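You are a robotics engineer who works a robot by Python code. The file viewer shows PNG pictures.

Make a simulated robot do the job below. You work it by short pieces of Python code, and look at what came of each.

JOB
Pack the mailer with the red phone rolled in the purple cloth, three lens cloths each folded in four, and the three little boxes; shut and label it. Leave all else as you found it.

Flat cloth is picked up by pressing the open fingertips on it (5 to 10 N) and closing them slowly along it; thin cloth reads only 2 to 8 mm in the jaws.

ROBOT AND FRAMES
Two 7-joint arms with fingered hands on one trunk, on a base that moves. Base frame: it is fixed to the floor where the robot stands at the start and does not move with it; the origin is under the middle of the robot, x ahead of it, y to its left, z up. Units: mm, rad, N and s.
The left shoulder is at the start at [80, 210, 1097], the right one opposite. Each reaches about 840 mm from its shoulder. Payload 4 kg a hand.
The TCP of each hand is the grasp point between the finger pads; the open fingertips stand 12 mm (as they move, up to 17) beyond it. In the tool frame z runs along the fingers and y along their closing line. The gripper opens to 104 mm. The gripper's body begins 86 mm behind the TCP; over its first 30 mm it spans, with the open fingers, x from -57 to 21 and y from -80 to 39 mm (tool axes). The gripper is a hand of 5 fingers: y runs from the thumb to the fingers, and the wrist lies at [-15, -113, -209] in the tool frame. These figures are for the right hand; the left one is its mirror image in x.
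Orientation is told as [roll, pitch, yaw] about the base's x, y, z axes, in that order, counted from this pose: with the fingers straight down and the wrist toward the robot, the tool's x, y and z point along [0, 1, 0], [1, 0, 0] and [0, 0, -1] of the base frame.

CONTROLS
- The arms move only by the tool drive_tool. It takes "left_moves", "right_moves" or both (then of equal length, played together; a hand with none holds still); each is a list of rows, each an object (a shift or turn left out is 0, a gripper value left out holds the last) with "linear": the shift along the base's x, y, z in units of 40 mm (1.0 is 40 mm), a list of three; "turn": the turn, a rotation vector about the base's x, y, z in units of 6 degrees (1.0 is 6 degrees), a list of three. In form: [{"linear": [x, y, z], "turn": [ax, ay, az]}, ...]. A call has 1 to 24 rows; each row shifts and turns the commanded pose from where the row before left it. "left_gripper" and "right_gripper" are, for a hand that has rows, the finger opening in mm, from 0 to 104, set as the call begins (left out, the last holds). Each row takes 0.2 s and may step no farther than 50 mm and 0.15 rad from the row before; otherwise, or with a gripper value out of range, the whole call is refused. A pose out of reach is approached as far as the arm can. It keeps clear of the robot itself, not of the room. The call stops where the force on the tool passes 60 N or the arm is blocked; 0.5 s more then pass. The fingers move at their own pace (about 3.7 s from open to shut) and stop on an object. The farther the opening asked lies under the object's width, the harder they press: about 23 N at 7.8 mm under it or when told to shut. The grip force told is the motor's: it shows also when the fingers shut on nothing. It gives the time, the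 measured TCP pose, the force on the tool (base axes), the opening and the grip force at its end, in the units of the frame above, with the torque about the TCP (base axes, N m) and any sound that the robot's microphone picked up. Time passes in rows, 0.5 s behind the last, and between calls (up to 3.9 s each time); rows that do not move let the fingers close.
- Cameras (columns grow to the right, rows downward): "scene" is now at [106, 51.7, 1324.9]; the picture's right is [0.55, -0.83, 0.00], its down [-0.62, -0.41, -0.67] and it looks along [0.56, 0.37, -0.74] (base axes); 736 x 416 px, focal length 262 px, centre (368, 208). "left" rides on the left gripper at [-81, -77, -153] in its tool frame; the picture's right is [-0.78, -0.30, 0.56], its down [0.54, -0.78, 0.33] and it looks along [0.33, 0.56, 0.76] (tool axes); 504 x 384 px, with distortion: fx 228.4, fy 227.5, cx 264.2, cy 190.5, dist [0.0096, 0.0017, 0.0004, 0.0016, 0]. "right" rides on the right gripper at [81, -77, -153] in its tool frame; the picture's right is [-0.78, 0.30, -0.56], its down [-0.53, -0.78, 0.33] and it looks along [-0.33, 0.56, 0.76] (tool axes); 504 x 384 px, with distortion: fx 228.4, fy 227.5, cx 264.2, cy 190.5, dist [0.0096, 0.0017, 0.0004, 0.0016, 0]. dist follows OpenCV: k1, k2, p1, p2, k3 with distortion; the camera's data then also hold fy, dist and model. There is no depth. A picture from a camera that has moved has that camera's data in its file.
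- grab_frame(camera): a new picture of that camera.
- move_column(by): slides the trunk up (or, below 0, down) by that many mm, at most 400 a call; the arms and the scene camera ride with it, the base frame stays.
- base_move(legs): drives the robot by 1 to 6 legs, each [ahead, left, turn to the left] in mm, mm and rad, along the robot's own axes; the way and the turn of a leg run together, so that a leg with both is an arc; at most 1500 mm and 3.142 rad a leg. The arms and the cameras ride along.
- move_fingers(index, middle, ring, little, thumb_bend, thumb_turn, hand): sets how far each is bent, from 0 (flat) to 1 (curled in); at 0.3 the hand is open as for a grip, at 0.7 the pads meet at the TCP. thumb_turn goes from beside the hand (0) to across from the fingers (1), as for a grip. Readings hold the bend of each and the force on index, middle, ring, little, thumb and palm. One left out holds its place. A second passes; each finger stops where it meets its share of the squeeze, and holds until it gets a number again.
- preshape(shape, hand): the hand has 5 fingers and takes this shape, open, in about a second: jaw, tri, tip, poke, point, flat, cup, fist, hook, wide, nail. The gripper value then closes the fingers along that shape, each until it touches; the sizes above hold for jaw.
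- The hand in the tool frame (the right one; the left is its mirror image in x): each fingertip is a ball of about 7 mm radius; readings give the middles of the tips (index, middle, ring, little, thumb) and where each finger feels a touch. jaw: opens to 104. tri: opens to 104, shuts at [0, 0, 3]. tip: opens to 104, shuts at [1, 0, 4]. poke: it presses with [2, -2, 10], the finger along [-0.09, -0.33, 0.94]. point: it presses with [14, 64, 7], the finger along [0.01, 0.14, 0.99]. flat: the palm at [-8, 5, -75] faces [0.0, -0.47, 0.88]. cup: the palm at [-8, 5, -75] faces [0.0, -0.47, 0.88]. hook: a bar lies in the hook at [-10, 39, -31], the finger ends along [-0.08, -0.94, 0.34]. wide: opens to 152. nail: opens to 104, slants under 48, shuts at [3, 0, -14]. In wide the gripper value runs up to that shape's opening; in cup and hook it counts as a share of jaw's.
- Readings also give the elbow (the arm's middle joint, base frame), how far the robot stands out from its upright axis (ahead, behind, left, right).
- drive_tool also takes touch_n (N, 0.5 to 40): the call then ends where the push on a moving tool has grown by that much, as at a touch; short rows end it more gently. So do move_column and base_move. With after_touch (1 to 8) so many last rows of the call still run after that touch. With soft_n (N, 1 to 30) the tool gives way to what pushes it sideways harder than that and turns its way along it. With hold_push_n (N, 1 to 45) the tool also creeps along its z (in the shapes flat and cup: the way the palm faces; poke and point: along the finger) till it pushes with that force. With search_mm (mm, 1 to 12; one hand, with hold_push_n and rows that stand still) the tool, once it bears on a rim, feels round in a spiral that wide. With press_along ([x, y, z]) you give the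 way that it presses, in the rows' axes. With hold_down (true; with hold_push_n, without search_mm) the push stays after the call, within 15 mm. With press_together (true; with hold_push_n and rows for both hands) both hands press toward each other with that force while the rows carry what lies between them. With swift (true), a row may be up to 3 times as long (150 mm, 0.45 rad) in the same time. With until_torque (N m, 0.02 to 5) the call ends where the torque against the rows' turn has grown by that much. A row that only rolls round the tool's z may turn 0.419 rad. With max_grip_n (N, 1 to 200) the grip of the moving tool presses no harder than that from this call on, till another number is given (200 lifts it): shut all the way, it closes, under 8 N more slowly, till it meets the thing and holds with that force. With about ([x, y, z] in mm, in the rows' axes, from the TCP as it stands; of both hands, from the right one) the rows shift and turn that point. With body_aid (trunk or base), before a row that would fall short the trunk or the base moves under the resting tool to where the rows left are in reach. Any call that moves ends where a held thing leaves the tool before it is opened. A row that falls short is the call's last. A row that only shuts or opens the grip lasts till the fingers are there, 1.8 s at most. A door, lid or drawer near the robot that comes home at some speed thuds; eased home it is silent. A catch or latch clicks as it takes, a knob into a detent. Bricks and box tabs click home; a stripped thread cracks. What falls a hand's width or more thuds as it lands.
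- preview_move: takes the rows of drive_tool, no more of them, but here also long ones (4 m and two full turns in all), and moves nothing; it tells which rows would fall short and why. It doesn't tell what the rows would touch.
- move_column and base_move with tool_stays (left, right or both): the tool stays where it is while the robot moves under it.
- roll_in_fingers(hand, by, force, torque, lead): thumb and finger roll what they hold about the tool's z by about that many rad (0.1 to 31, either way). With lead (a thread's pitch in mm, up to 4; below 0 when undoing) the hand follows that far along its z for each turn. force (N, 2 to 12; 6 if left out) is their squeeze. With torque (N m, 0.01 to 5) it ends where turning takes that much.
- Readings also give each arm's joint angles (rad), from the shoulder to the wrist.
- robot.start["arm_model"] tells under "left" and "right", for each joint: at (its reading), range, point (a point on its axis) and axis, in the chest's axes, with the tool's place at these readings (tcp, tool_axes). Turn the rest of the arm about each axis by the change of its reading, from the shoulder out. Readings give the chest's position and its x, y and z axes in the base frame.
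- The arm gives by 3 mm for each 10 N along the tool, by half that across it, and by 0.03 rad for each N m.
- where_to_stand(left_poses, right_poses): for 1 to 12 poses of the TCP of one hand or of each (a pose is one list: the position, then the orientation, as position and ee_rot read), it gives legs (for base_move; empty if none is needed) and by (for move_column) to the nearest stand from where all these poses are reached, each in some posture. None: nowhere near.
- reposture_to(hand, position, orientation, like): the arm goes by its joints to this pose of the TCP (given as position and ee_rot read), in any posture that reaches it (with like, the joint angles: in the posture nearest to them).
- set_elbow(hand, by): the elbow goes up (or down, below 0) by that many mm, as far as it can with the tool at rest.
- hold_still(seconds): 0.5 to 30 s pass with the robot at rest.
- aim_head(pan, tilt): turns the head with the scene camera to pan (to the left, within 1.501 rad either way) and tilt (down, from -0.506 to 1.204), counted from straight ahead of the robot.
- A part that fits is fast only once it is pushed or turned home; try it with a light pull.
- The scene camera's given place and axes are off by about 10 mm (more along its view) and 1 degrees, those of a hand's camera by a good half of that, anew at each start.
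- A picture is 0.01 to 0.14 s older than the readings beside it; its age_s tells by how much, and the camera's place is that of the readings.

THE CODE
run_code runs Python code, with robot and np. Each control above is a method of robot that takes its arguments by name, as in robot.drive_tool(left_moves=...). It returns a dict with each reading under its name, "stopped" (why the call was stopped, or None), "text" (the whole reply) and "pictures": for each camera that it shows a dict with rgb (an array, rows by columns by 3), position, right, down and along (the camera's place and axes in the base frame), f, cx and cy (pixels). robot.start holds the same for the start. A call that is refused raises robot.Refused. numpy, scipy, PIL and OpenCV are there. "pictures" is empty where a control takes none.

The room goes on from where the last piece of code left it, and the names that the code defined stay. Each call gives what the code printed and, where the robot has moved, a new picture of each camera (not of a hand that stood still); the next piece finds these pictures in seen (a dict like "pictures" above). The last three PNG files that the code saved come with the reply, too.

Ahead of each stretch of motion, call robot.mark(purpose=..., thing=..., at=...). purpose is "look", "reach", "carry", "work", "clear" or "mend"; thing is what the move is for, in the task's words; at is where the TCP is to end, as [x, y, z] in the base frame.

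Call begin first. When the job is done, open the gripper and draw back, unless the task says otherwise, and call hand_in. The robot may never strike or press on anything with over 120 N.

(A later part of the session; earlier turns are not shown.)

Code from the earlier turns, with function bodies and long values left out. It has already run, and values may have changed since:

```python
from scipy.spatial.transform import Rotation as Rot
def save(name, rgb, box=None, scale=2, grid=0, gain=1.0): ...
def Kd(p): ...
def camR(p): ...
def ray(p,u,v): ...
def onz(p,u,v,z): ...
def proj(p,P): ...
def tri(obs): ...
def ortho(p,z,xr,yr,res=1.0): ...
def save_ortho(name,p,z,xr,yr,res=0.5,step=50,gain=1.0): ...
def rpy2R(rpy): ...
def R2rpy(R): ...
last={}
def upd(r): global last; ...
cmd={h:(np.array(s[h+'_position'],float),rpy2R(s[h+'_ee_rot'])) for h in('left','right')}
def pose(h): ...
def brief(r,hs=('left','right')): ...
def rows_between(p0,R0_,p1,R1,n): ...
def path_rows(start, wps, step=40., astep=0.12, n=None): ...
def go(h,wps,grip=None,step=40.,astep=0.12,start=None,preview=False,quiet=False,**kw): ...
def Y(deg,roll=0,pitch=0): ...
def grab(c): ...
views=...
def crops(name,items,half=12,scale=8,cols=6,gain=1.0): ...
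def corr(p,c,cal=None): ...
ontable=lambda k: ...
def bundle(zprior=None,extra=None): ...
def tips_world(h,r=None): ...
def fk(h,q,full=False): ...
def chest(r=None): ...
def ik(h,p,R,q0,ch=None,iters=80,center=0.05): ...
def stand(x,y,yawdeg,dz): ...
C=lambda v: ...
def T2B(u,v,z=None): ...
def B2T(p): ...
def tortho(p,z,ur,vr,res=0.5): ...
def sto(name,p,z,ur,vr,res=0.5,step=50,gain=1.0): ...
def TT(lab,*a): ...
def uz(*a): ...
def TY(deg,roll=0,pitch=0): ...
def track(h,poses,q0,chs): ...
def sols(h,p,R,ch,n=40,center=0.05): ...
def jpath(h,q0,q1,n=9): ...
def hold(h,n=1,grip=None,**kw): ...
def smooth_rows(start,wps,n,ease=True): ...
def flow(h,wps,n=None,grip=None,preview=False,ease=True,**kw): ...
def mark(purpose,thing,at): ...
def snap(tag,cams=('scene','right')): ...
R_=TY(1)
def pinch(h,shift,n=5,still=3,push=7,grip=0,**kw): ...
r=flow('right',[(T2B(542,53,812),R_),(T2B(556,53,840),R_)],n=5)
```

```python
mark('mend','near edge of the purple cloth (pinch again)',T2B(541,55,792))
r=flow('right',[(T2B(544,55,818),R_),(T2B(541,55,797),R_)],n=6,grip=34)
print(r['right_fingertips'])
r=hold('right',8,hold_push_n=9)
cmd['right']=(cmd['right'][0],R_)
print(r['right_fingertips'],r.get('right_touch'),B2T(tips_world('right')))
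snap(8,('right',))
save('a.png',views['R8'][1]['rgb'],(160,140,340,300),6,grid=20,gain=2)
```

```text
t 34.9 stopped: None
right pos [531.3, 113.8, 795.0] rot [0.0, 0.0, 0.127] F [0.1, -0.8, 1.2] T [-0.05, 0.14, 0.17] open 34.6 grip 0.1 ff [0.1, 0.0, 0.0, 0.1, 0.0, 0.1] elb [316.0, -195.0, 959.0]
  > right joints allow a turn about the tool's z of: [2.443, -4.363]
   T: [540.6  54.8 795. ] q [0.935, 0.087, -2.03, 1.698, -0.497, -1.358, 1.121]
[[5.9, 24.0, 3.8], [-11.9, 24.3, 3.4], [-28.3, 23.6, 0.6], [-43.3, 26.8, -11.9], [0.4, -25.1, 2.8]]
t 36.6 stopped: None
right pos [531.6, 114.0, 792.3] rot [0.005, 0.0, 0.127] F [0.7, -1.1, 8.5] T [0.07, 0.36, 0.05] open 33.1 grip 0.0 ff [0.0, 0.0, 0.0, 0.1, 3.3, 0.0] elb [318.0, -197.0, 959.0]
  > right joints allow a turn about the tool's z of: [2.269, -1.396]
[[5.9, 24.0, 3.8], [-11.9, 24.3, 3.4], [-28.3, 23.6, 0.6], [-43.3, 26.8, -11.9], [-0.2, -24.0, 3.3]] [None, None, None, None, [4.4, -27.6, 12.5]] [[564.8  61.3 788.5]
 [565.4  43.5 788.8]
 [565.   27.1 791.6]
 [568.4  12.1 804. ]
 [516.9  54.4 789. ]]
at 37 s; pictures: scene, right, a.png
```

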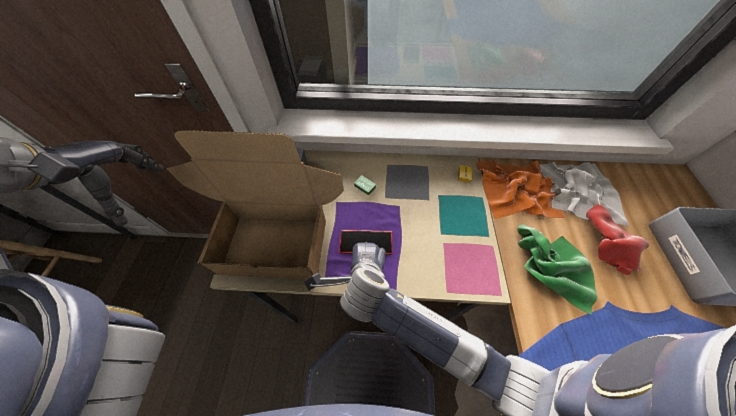

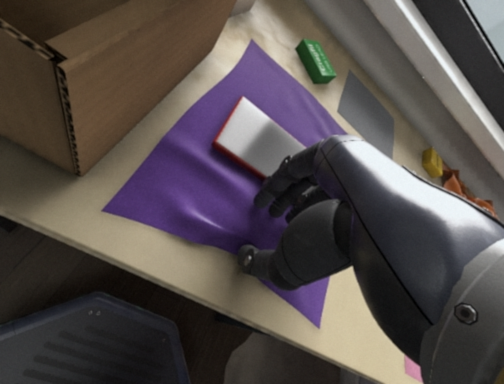

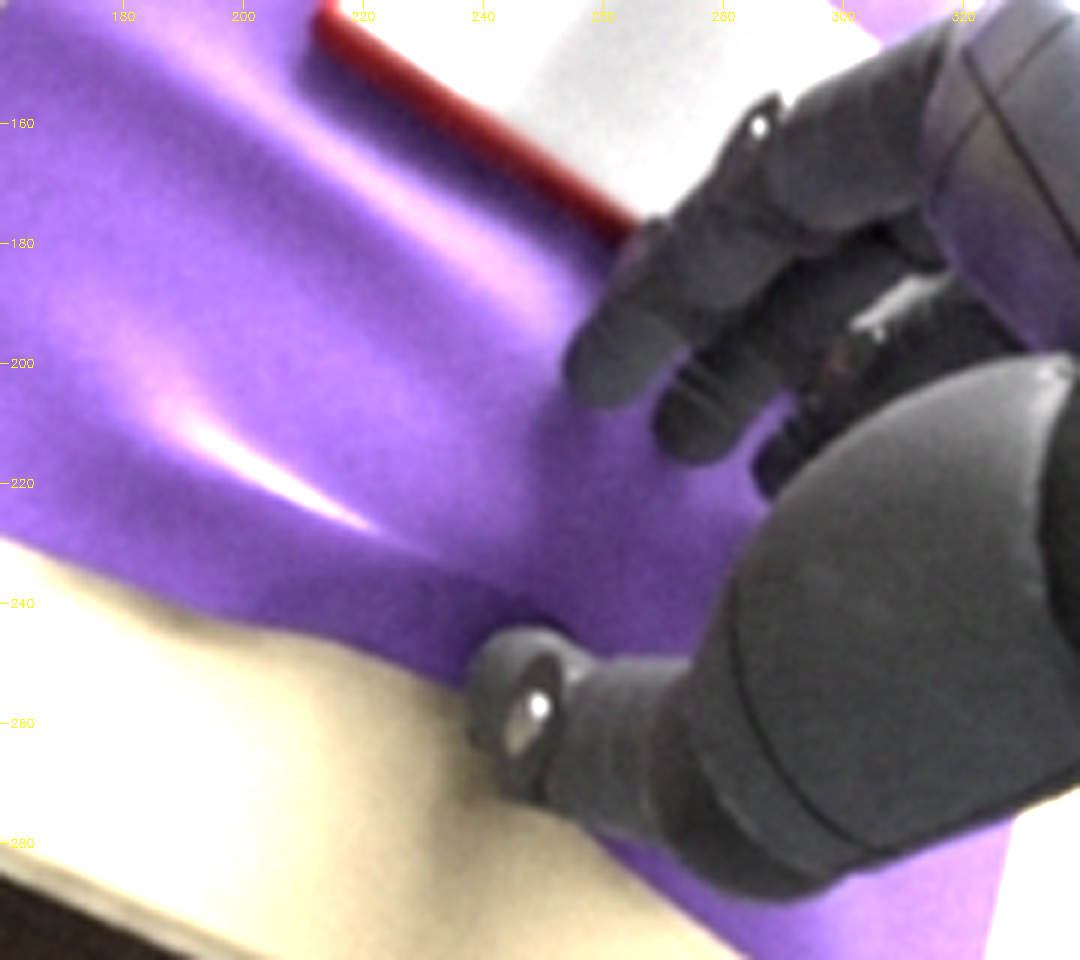

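```python
def tilt_rows(h,deg,n,shift=(0,0,0),still=0):
    ax=cmd[h][1][:,0]  # tool x; + = finger side down
    rows=[{'linear':[float(x) for x in np.array(shift)/n/40],'turn':[float(x) for x in ax*deg/n/6]} for _ in range(n)]
    return rows+[{'linear':[0,0,0]} for _ in range(still)]
def raw(h,rows,grip=None,**kw):
    a={h+'_moves':rows}
    if grip is not None: a[h+'_gripper']=float(grip)
    R=cmd[h][1]
    for row in rows: R=Rot.from_rotvec(np.radians(np.array(row.get('turn',[0,0,0]),float)*6)).as_matrix()@R
    r=upd(robot.drive_tool(**a,**kw))
    cmd[h]=pose(h) if r['stopped'] else (pose(h)[0],R)
    brief(r,(h,)); print('   tips',r[h+'_fingertips'],'touch',r.get(h+'_touch'),'\n   T:',B2T(last[h+'_position'])); return r
r=raw('right',tilt_rows('right',2.5,2,T2B(0.5,0,-0.8),still=3),hold_push_n=9)
print(B2T(tips_world('right')))
```

```text
t 38.1 stopped: None
right pos [532.1, 115.1, 793.2] rot [0.005, 0.037, 0.126] F [0.6, 0.7, 11.4] T [-0.18, 0.21, 0.1] open 32.9 grip 0.1 ff [0.8, 0.0, 0.0, 0.0, 0.0, 0.0] elb [307.0, -186.0, 957.0]
  > right joints allow a turn about the tool's z of: [2.269, -4.363]
   tips [[5.1, 24.1, 3.8], [-12.0, 24.2, 3.9], [-28.3, 23.6, 0.6], [-43.3, 26.8, -11.9], [0.0, -24.8, 2.9]] touch [[9.2, 25.4, 12.2], None, None, None, None] 
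   T: [541.5  56.  793.2]
[[565.4  61.5 788.5]
 [565.7  44.4 788.3]
 [565.5  28.1 791.6]
 [569.4  13.1 803.9]
 [516.6  55.6 791.2]]
at 38 s; pictures: scene
```

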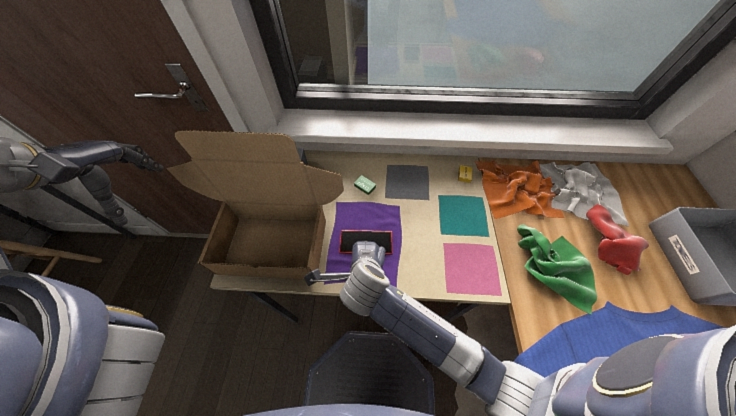

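```python
r=raw('right',tilt_rows('right',-1.8,2,T2B(-0.4,0,-0.3),still=5),grip=14,hold_push_n=8)
print(B2T(tips_world('right')))
snap(9,('right',))
save('a.png',views['R9'][1]['rgb'],(160,140,340,300),6,grid=20,gain=2)
```

```text
t 40.0 stopped: None
right pos [532.3, 113.7, 791.3] rot [0.004, 0.01, 0.126] F [2.3, 0.0, 9.9] T [-0.2, 0.13, 0.11] open 9.0 grip 1.0 ff [0.1, 0.1, 0.0, 0.0, 0.1, 0.1] elb [316.0, -194.0, 958.0]
  > right joints allow a turn about the tool's z of: [2.269, -1.396]
   tips [[6.2, 9.7, 2.6], [-11.0, 9.0, 3.7], [-27.8, 7.8, 0.8], [-42.1, 7.5, -12.1], [0.2, -7.8, 2.1]] touch None 
   T: [541.6  54.6 791.3]
[[551.1  61.  788.6]
 [550.7  43.8 787.5]
 [549.8  26.9 790.3]
 [549.9  12.6 803.2]
 [533.7  54.7 789.3]]
at 40 s; pictures: scene, right, a.png
```

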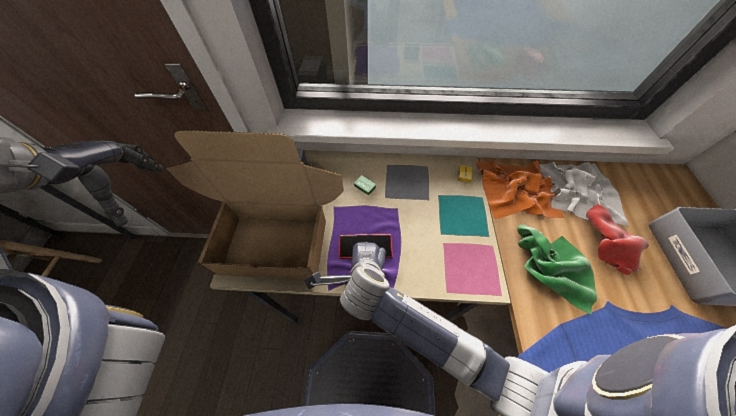

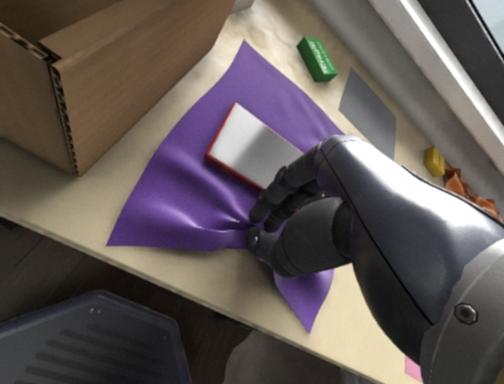

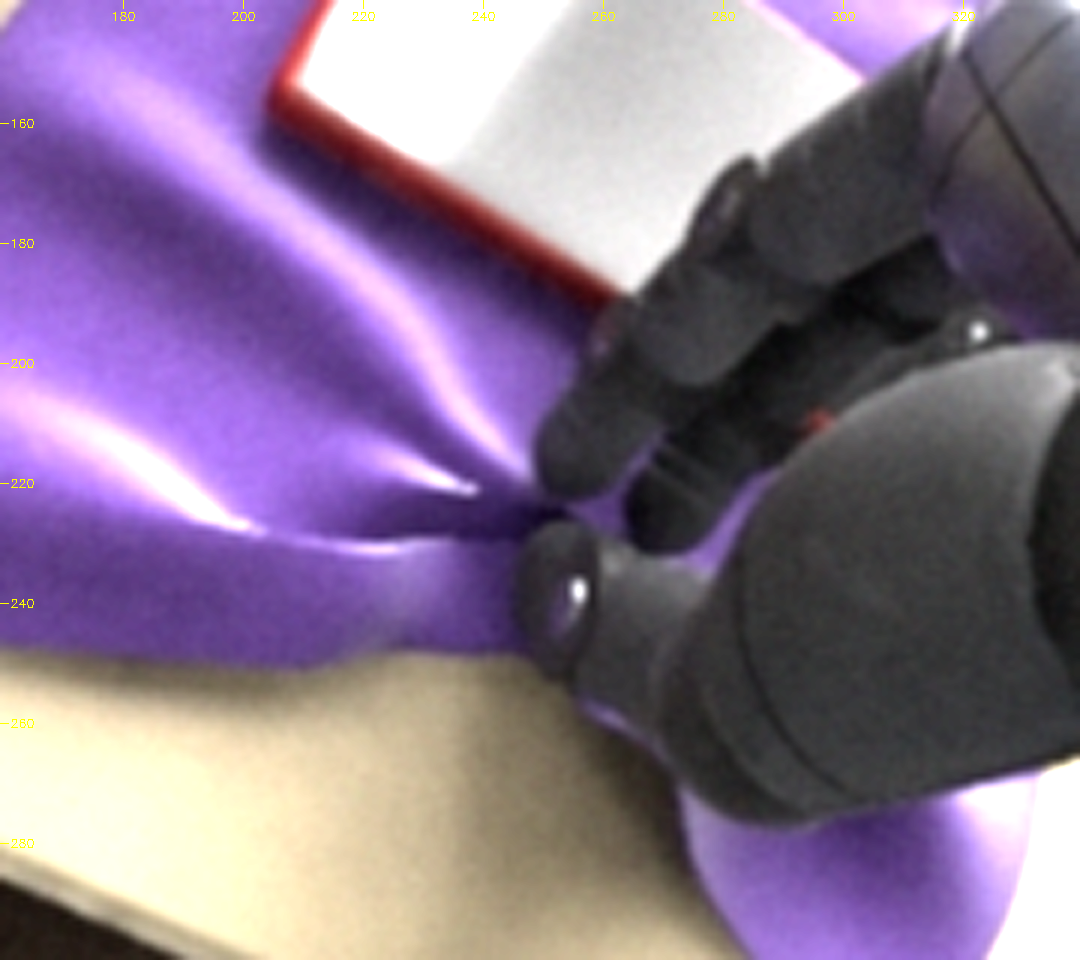

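```python
def avg(c,n=6):
    ps=[grab(c) for _ in range(n)]; p=dict(ps[0]); p['rgb']=np.mean([q['rgb'] for q in ps],0).round().astype(np.uint8); return p
def gam(rgb,g=0.6): return (255*(rgb/255.)**g).astype(np.uint8)
p=avg('right')
save('a.png',gam(p['rgb']),(200,190,310,290),10,grid=10)
save('b.png',gam(p['rgb']),(90,90,360,350),4,grid=20)
print(r['text'].split('right_position')[1])
```

```text
: [532.3, 113.7, 791.3]
right_ee_rot: [0.004, 0.01, 0.126]
right_contact_force: [2.3, 0.0, 9.9]
right_mean force: [2.0, -0.1, 6.41]
right_wrist_torque: [-0.2, 0.13, 0.11]
right_opening: 9.0
right_grip_force: 1.0
right_shape: jaw
right_bend: [0.7, 0.69, 0.7, 0.7, 0.67, 1.0]
right_finger forces: [0.1, 0.1, 0.0, 0.0, 0.1, 0.1]
right_fingertips: [[6.2, 9.7, 2.6], [-11.0, 9.0, 3.7], [-27.8, 7.8, 0.8], [-42.1, 7.5, -12.1], [0.2, -7.8, 2.1]]
right_joint angles: [0.93, 0.084, -2.009, 1.686, -0.485, -1.344, 1.115]
right_elbow: [316.0, -194.0, 958.0]
right joints allow a turn about the tool's z of: [2.269, -1.396]
trunk travel left (down, up): [-632.0, 208.0]
robot x, y, heading: [206.1, 38.2, 0.11]
stands out: [430.0, 270.0, 510.0, 310.0]
chest position: [204.5, 44.1, 1256.6]
chest axes: [[0.9941, 0.1084, -0.0008], [-0.1084, 0.9941, -0.0011], [0.0007, 0.0012, 1.0]]
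head pan, tilt: [0.051, 0.998]
at 40 s; pictures: a.png, b.png
```

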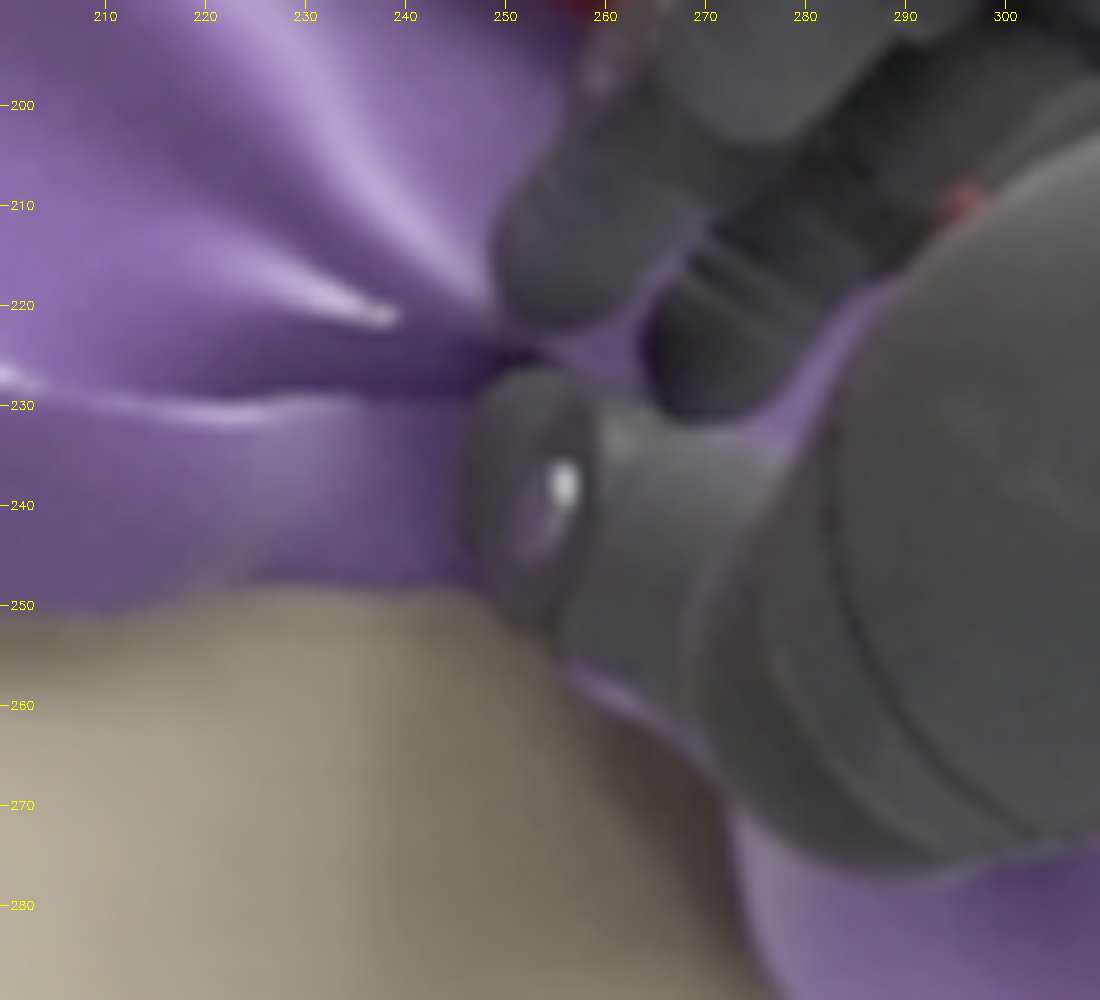

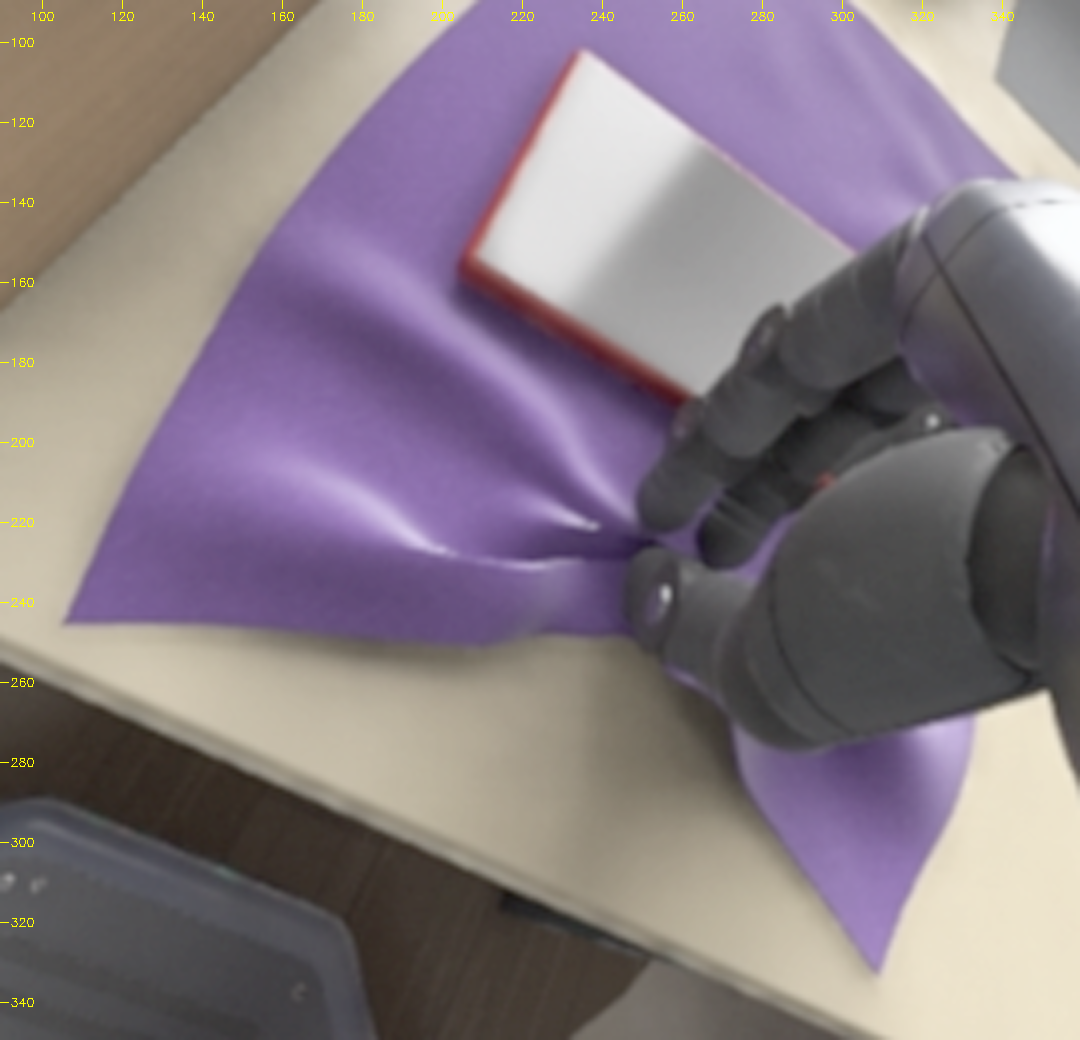

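```python
r=raw('right',[{'linear':[0,0,0]}]*6,grip=0,hold_push_n=6,max_grip_n=6)
p=avg('right',3); save('a.png',gam(p['rgb']),(200,190,310,290),8,grid=10)
p0=cmd['right'][0]
r=go('right',[(p0+T2B(3,0,16),None,4)])
print(r['right_fingertips'])
p=avg('right',3); save('b.png',gam(p['rgb']),(130,130,360,350),4.5,grid=20)
```

```text
t 41.6 stopped: None
right pos [532.1, 113.5, 791.7] rot [0.004, 0.012, 0.126] F [1.8, -0.8, 7.1] T [-0.06, 0.04, 0.17] open 4.2 grip 6.5 ff [0.1, 0.1, 0.1, 0.0, 0.0, 0.0] elb [316.0, -194.0, 958.0]
  > right joints allow a turn about the tool's z of: [2.269, -1.396]
   tips [[6.4, 8.4, 2.1], [-10.8, 6.4, 3.0], [-28.4, 4.7, 1.1], [-42.7, 6.9, -11.7], [-0.5, -6.2, 1.9]] touch None 
   T: [541.3  54.4 791.7]
t 42.9 stopped: None
right pos [534.4, 114.1, 806.2] rot [0.0, 0.016, 0.126] F [2.6, -0.2, -0.3] T [-0.04, 0.31, 0.13] open 3.3 grip 6.0 ff [0.0, 0.0, 0.0, 0.0, 0.0, 0.0] elb [307.0, -186.0, 957.0]
  > right joints allow a turn about the tool's z of: [2.269, -4.363]
[[6.4, 8.4, 2.1], [-10.8, 6.4, 3.0], [-27.8, 2.8, 0.4], [-43.1, 5.5, -11.8], [-0.5, -6.2, 1.9]]
at 43 s; pictures: scene, right, a.png, b.png
```

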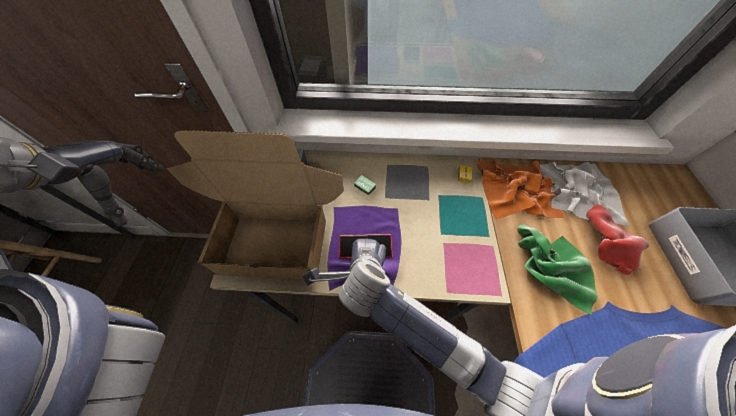

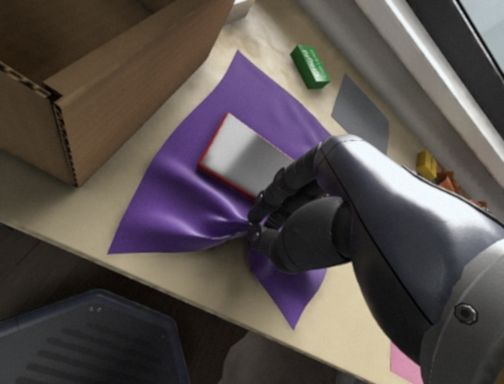

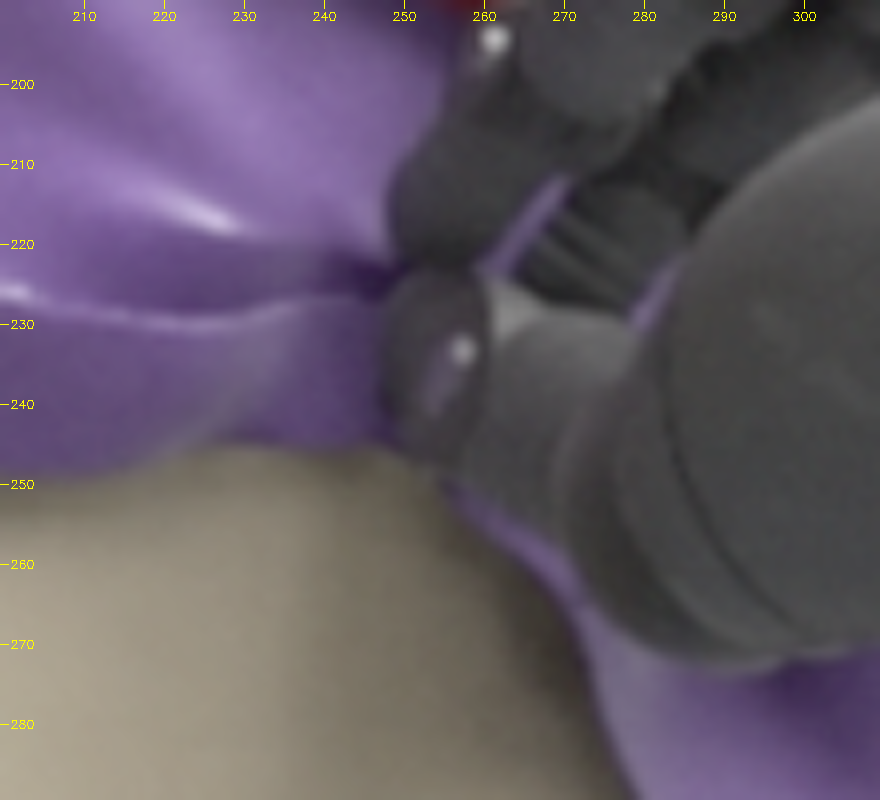

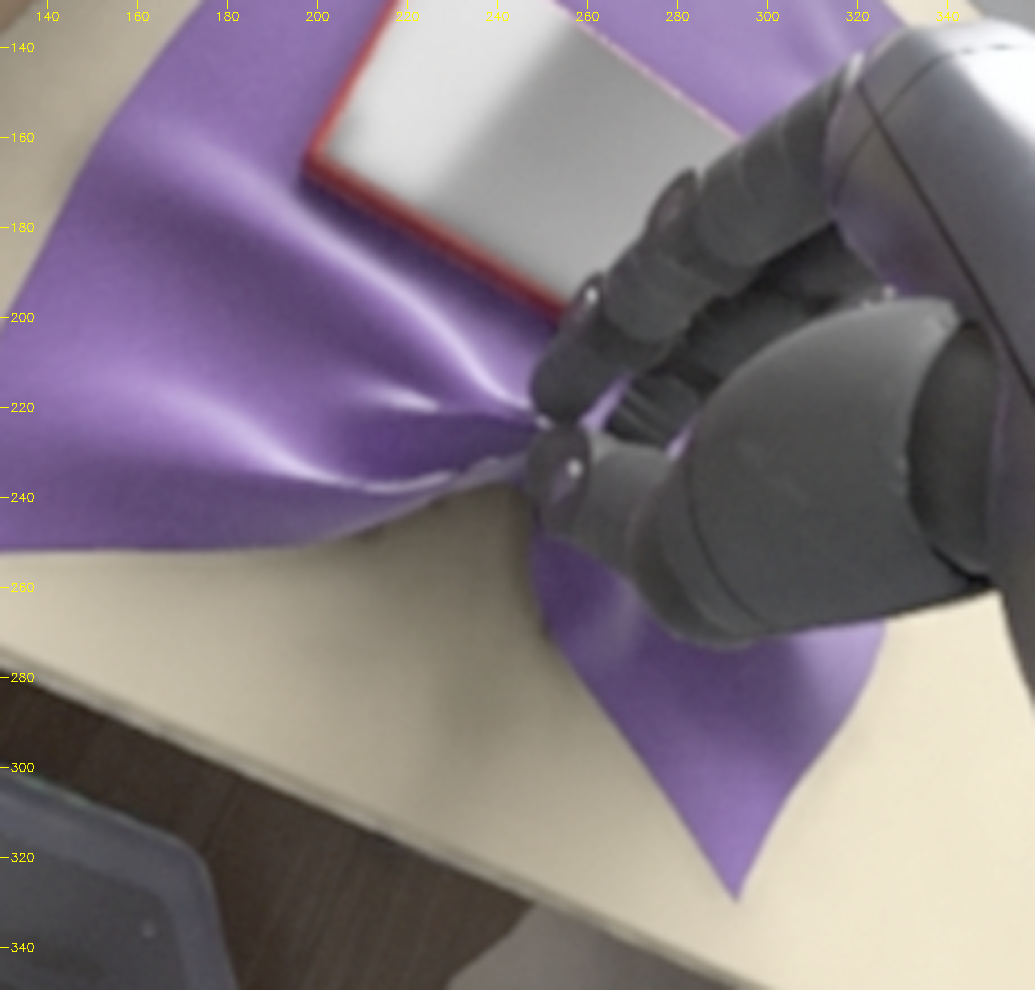

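```python
mark('mend','near edge of the purple cloth (spread it flat again)',T2B(520,55,792))
r=go('right',[(T2B(540,54.5,793),None,3)],quiet=True)
rows=[{'linear':[float(x) for x in T2B(-3.2,0,0)/40]}]*7+[{'linear':[0,0,0]}]
r=raw('right',rows,grip=34,hold_push_n=4)
p0=cmd['right'][0]
mark('reach','near edge of the purple cloth',T2B(508,53,792))
r=flow('right',[(p0+[0,0,14],None),(T2B(505,53,825),TY(45)),(T2B(500,50,825),TY(90))],n=16,grip=28)
snap(10)
sto('a.png',C('R10'),782,(440,800),(-100,220),0.35,step=20,gain=1.4)
sto('b.png',C('S10'),782,(440,800),(-100,220),0.35,step=20,gain=1.4)
```

```text
t 45.8 stopped: None
right pos [508.6, 110.7, 792.0] rot [0.0, 0.012, 0.126] F [2.2, 0.2, 4.2] T [-0.03, 0.21, -0.03] open 30.6 grip 0.8 ff [0.6, 0.0, 0.0, 0.1, 0.0, 0.0] elb [336.0, -211.0, 962.0]
  > right joints allow a turn about the tool's z of: [2.793, -1.571]
   tips [[5.8, 25.9, 3.5], [-10.6, 21.8, 4.3], [-27.9, 19.4, 0.4], [-42.8, 21.8, -11.8], [0.1, -17.8, 1.0]] touch [[10.0, 25.9, 12.1], None, None, None, None] 
   T: [517.7  54.2 792. ]
t 46.6 stopped: stopped in row 3 (right hand): the held thing left the tool; the commanded pose is now the measured one
right pos [506.9, 109.9, 811.3] rot [-0.004, 0.012, 0.255] F [0.1, 0.0, -0.7] T [0.07, 0.11, 0.07] open 28.6 grip 0.0 ff [0.1, 0.0, 0.0, 0.0, 0.0, 0.1] elb [351.0, -224.0, 967.0]
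  > right joints allow a turn about the tool's z of: [2.967, -1.396]
  > stopped in row 3 (right hand): the held thing left the tool; the commanded pose is now the measured one
   T: [515.9  53.6 811.3] q [0.867, 0.232, -2.108, 1.813, -0.375, -1.417, 1.14]
at 47 s; pictures: scene, right, a.png, b.png
```

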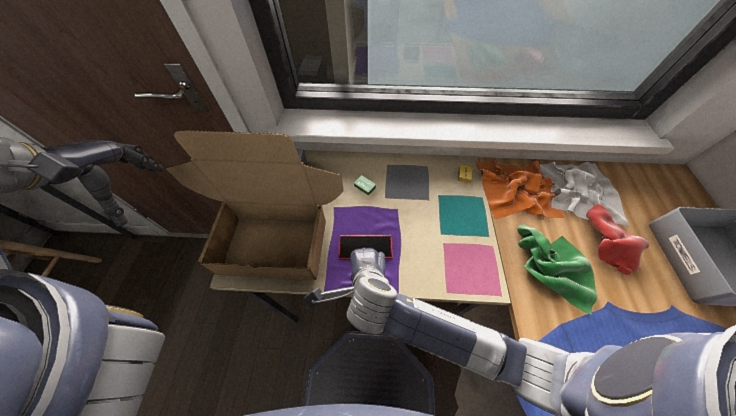

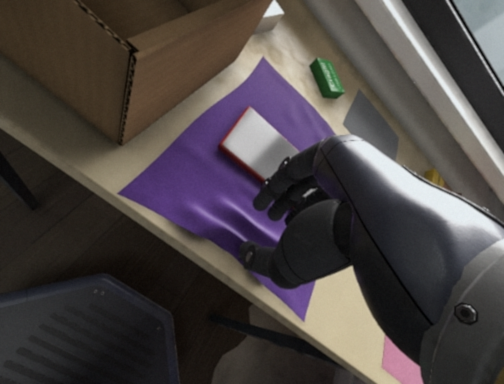

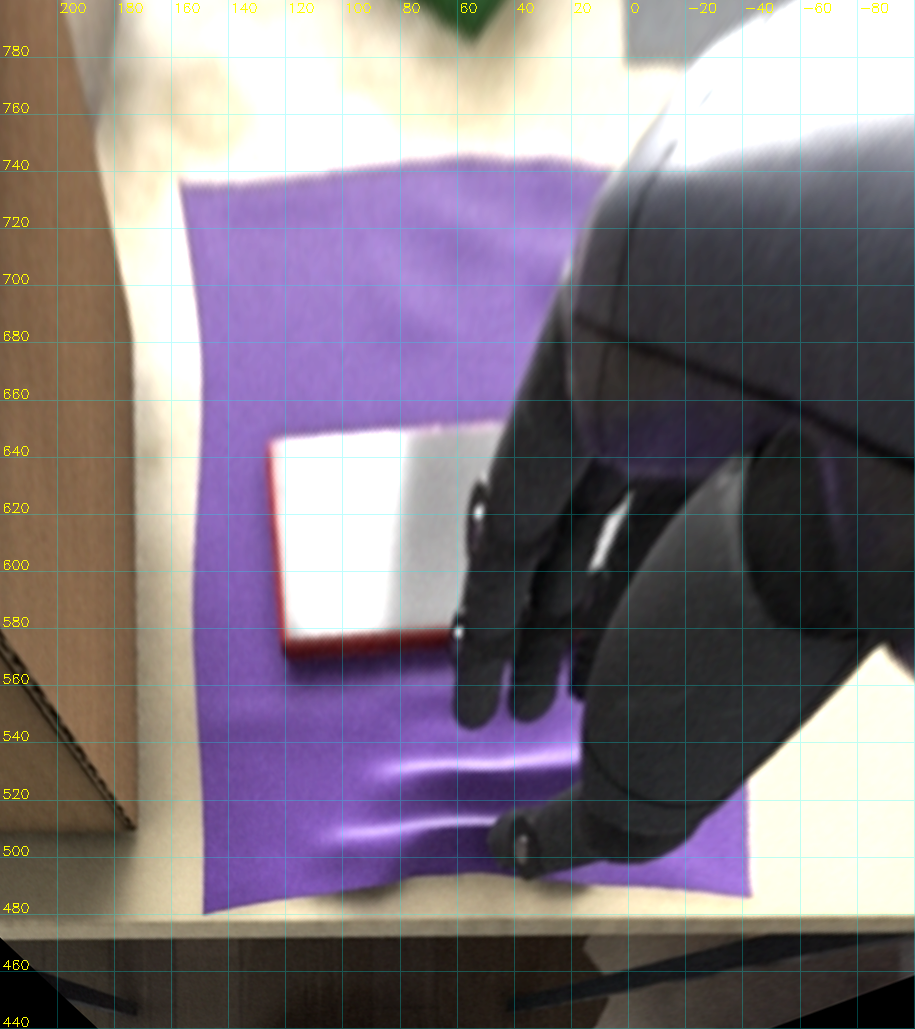

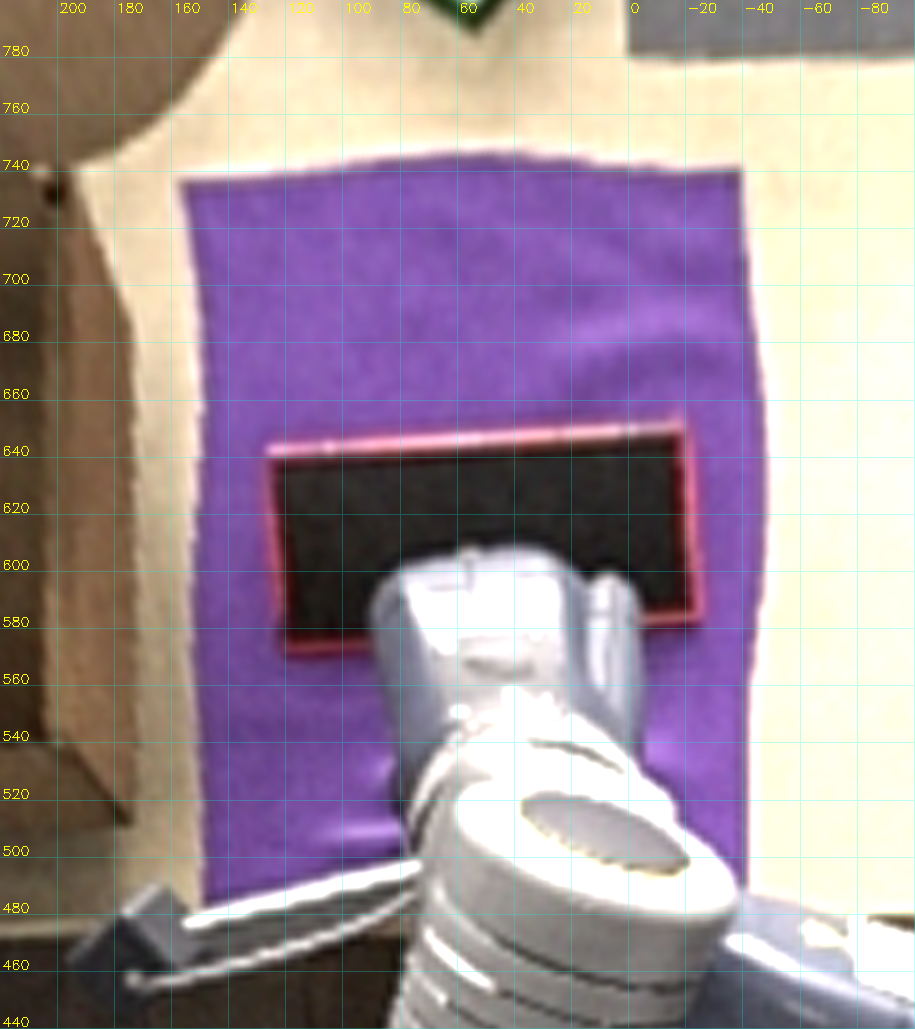

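```python
R_=TY(93)
W=[(T2B(510,53,818),TY(50)),(T2B(505,53,812),TY(88)),(T2B(504,53,796),R_)]
if flow('right',W,n=14,preview=True):
    r=flow('right',W,n=14)
    r=raw('right',[{'linear':[0,0,0]}]*5,hold_push_n=7)
    p=avg('right',3); save('a.png',gam(p['rgb']),(130,130,360,350),4.5,grid=20)
    print(B2T(tips_world('right')))
```

```text
14 rows, max step 11 mm 0.116 rad: every row is in reach
t 49.9 stopped: None
right pos [495.7, 108.6, 796.2] rot [-0.002, 0.0, 1.731] F [0.0, -1.8, -0.5] T [0.17, -0.03, 0.05] open 28.8 grip 0.1 ff [0.0, 0.0, 0.0, 0.0, 0.0, 0.0] elb [576.0, -253.0, 1164.0]
  > right joints allow a turn about the tool's z of: [4.363, 0.0]
   T: [504.6  53.5 796.2] q [0.396, 1.216, -2.267, 1.691, 1.101, -0.335, -0.084]
t 51.4 stopped: None
right pos [494.7, 108.8, 792.6] rot [0.0, -0.002, 1.73] F [1.5, -1.7, 6.5] T [0.05, 0.19, 0.22] open 26.4 grip 0.1 ff [0.5, 0.1, 0.0, 0.0, 0.2, 0.0] elb [575.0, -252.0, 1161.0]
  > right joints allow a turn about the tool's z of: [4.363, 0.0]
   tips [[6.3, 20.4, 3.3], [-10.9, 20.6, 4.2], [-27.6, 21.7, 0.7], [-42.6, 25.1, -12.4], [-0.1, -21.1, 3.2]] touch [[10.3, 21.3, 12.7], None, None, None, None] 
   T: [503.7  53.9 792.6]
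[[496.4  73.9 789.3]
 [513.5  75.  788.4]
 [530.1  76.9 791.9]
 [545.   81.  805.1]
 [504.8  32.8 789.4]]
at 51 s; pictures: scene, right, a.png
```

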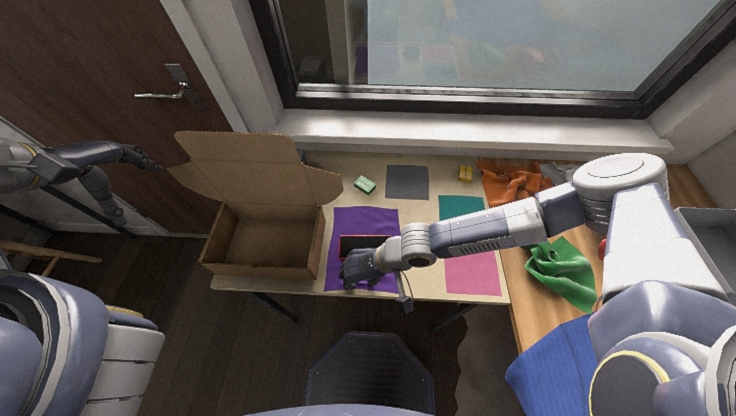

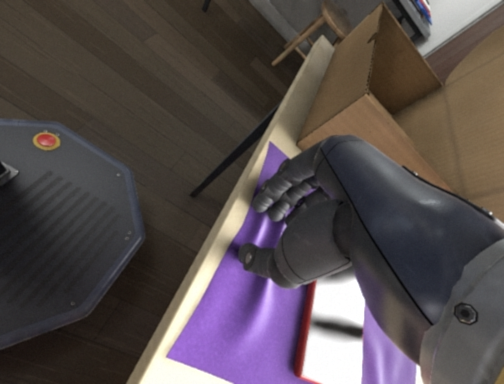

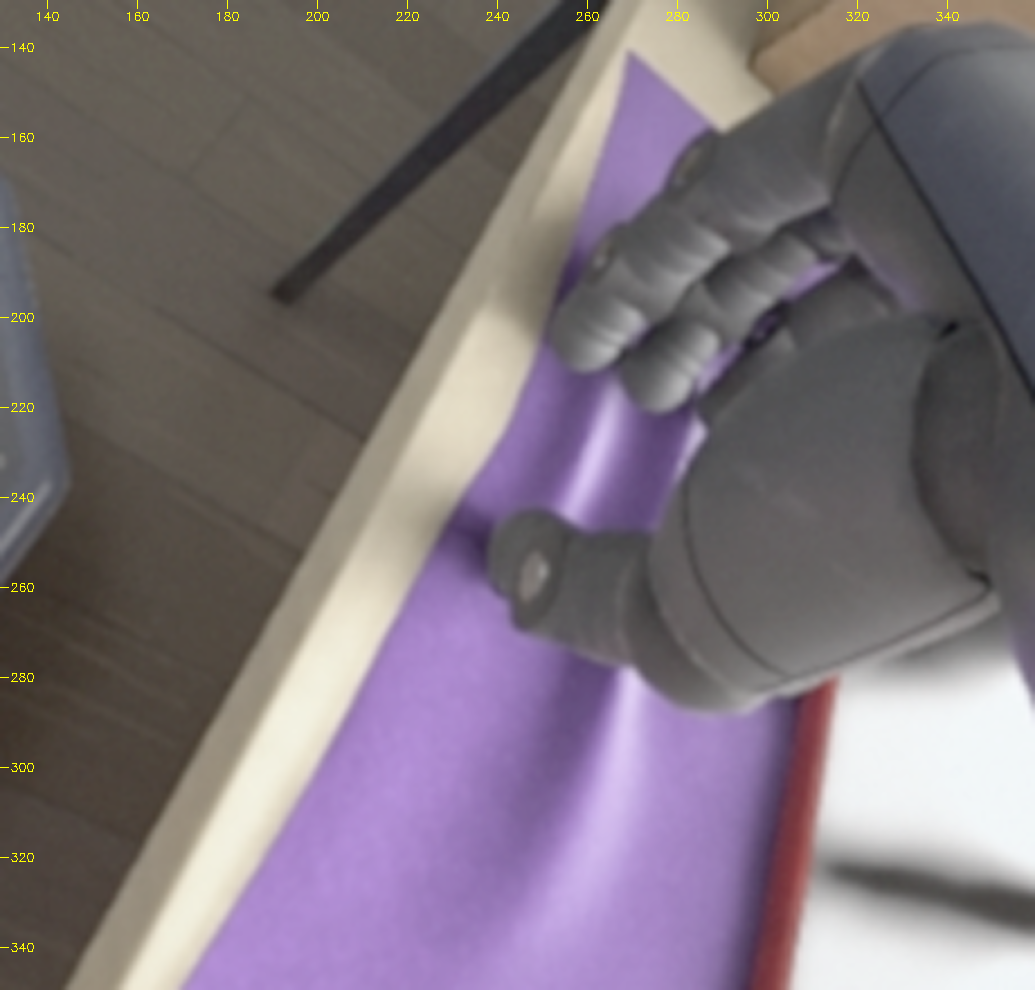

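```python
mark('work','lay the near end of the purple cloth over the phone',T2B(628,58,812))
r=raw('right',[{'linear':[0,0,0]}]*10,grip=0,hold_push_n=7,max_grip_n=6)
p=avg('right',3); save('a.png',gam(p['rgb']),(130,130,360,350),4,grid=20)
```

```text
t 55.2 stopped: None
right pos [494.8, 108.6, 792.7] rot [0.0, -0.002, 1.73] F [1.6, -1.8, 8.1] T [0.12, 0.16, 0.22] open 0.0 grip 5.8 ff [0.0, 0.0, 0.1, 0.0, 3.6, 0.0] elb [575.0, -253.0, 1161.0]
  > right joints allow a turn about the tool's z of: [4.363, 0.0]
   tips [[6.8, 2.6, 4.2], [-11.0, 3.0, 4.4], [-28.3, -0.2, -0.4], [-42.6, 1.6, -11.9], [-0.8, -7.8, 3.8]] touch [None, None, None, None, [2.1, -12.1, 12.6]] 
   T: [503.7  53.6 792.7]
at 55 s; pictures: scene, right, a.png
```

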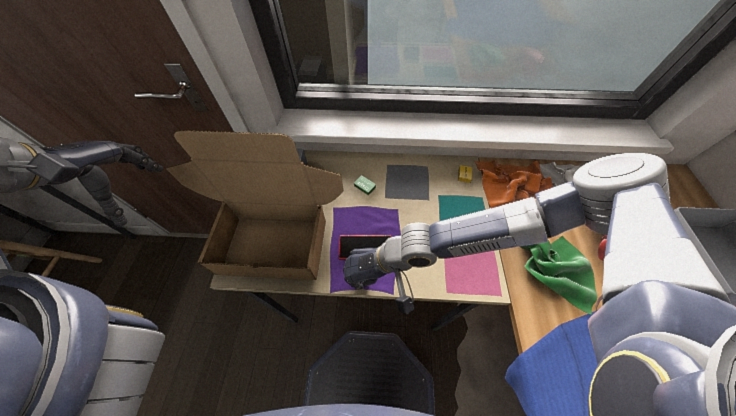

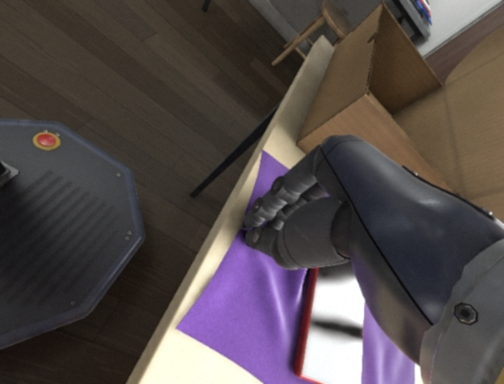

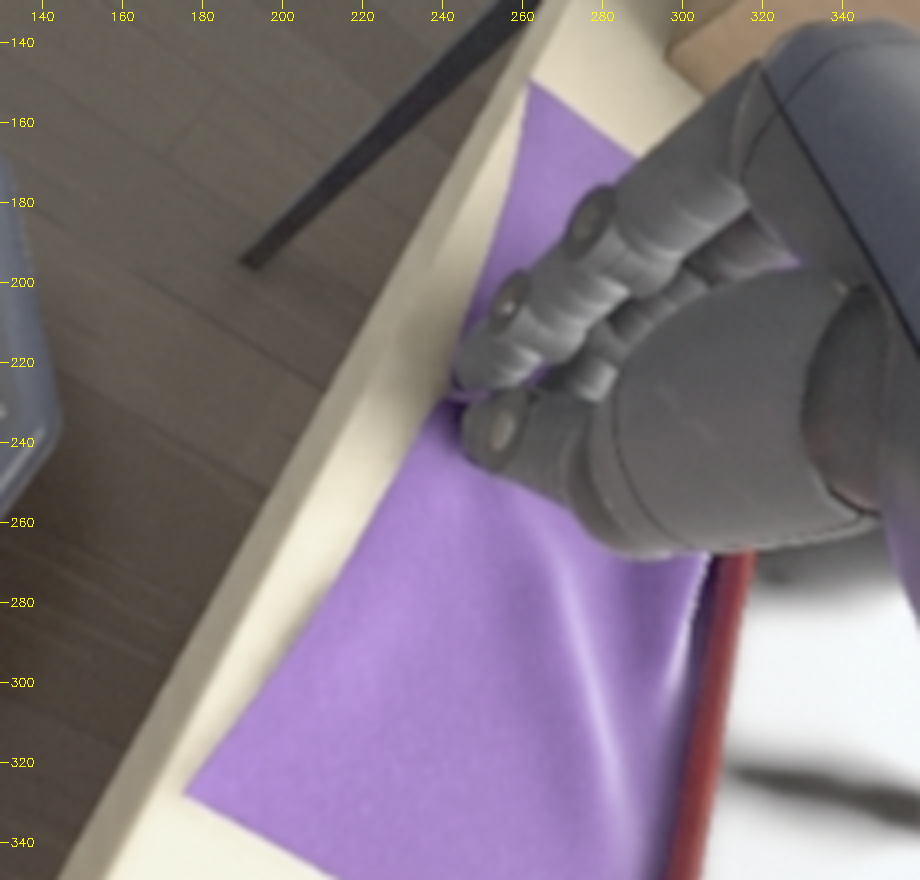

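```python
p0=cmd['right'][0]
r=go('right',[(p0+T2B(3,0,16),None,4)])
print(r['right_fingertips'])
p=avg('right',3); save('b.png',gam(p['rgb']),(130,130,360,350),4.5,grid=20)
```

```text
t 56.3 stopped: None
right pos [497.4, 108.4, 805.9] rot [0.0, 0.0, 1.73] F [-2.1, -0.3, -0.5] T [0.07, -0.26, -0.16] open 0.0 grip 6.3 ff [0.0, 0.0, 0.0, 0.0, 0.1, 0.1] elb [577.0, -255.0, 1171.0]
  > right joints allow a turn about the tool's z of: [4.363, 0.0]
[[6.8, 2.6, 4.2], [-11.0, 3.0, 4.4], [-28.3, -0.2, -0.4], [-42.6, 1.6, -11.9], [-0.8, -7.8, 3.8]]
at 56 s; pictures: scene, right, b.png
```

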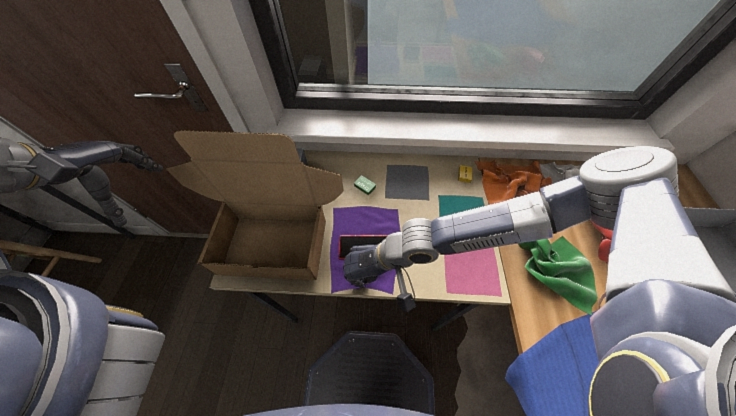

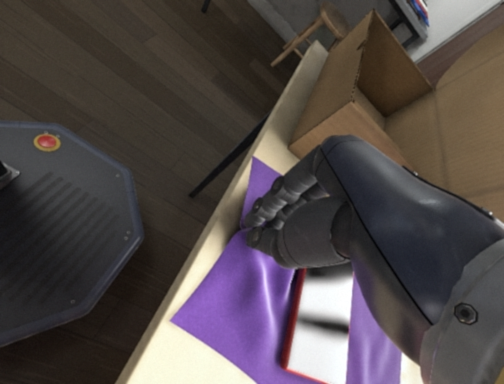

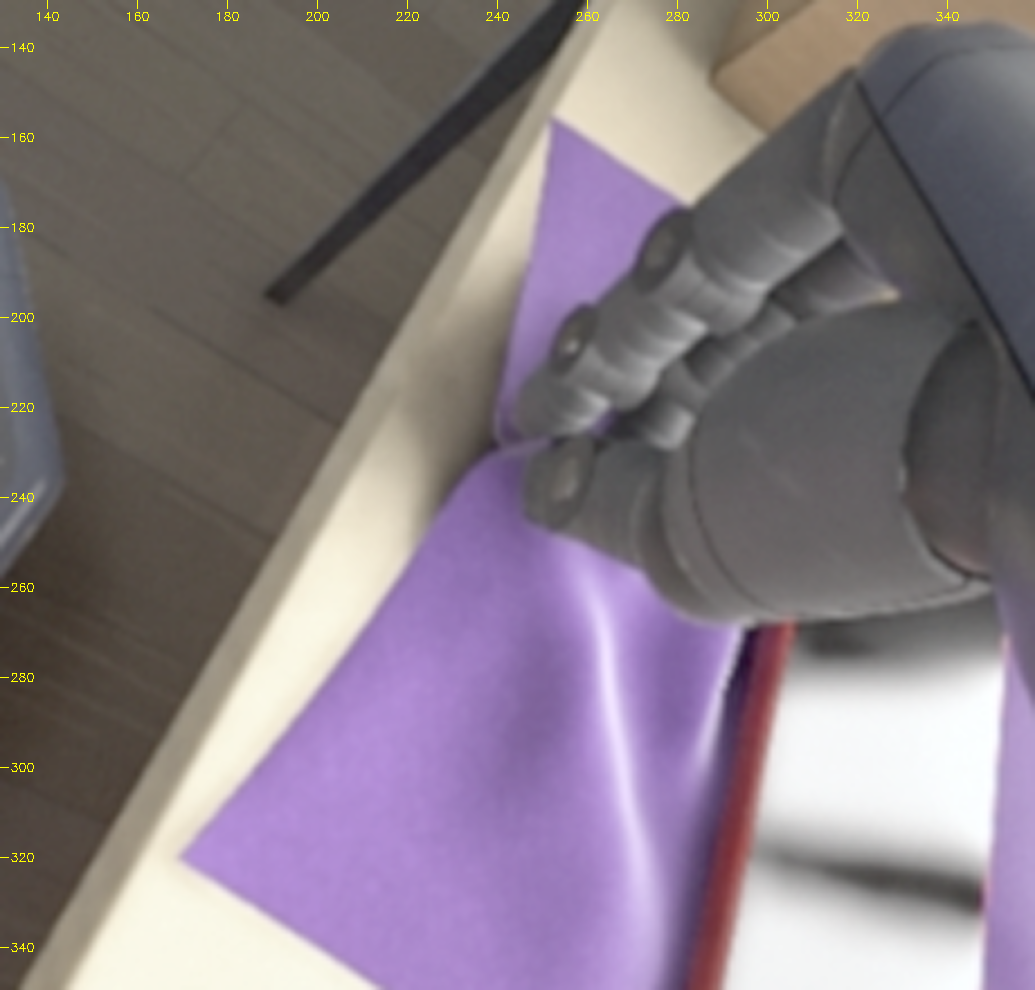

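```python
def RV(deg,R,ax=(0,1,0)):  # turn about a table axis
    a=T2B(ax[0],ax[1],ax[2]); return Rot.from_rotvec(a/np.linalg.norm(a)*np.radians(deg)).as_matrix()@R
W=[(T2B(514,53,828),R_),(T2B(535,54,850),RV(5,R_)),(T2B(565,55,860),RV(12,R_)),(T2B(595,56,854),RV(20,R_))]
if flow('right',W,n=10,preview=True):
    r=flow('right',W,n=10)
    snap(11)
    save('a.png',gam(views['R11'][1]['rgb']),(100,100,400,384),3.5,grid=20)
    save('b.png',gam(views['S11'][1]['rgb']),(300,180,440,310),7,grid=20)
```

```text
10 rows, max step 17 mm 0.048 rad: every row is in reach
t 58.8 stopped: None
right pos [585.3, 120.5, 850.7] rot [0.347, -0.016, 1.73] F [0.2, -1.1, 1.3] T [0.0, 0.02, -0.06] open 0.0 grip 6.3 ff [0.0, 0.1, 0.0, 0.0, 0.0, 0.1] elb [576.0, -239.0, 1153.0]
  > right joints allow a turn about the tool's z of: [0.524, -1.396]
   T: [595.   55.5 850.7] q [0.333, 1.196, -1.873, 1.21, 2.112, -0.932, -0.941]
at 59 s; pictures: scene, right, a.png, b.png
```

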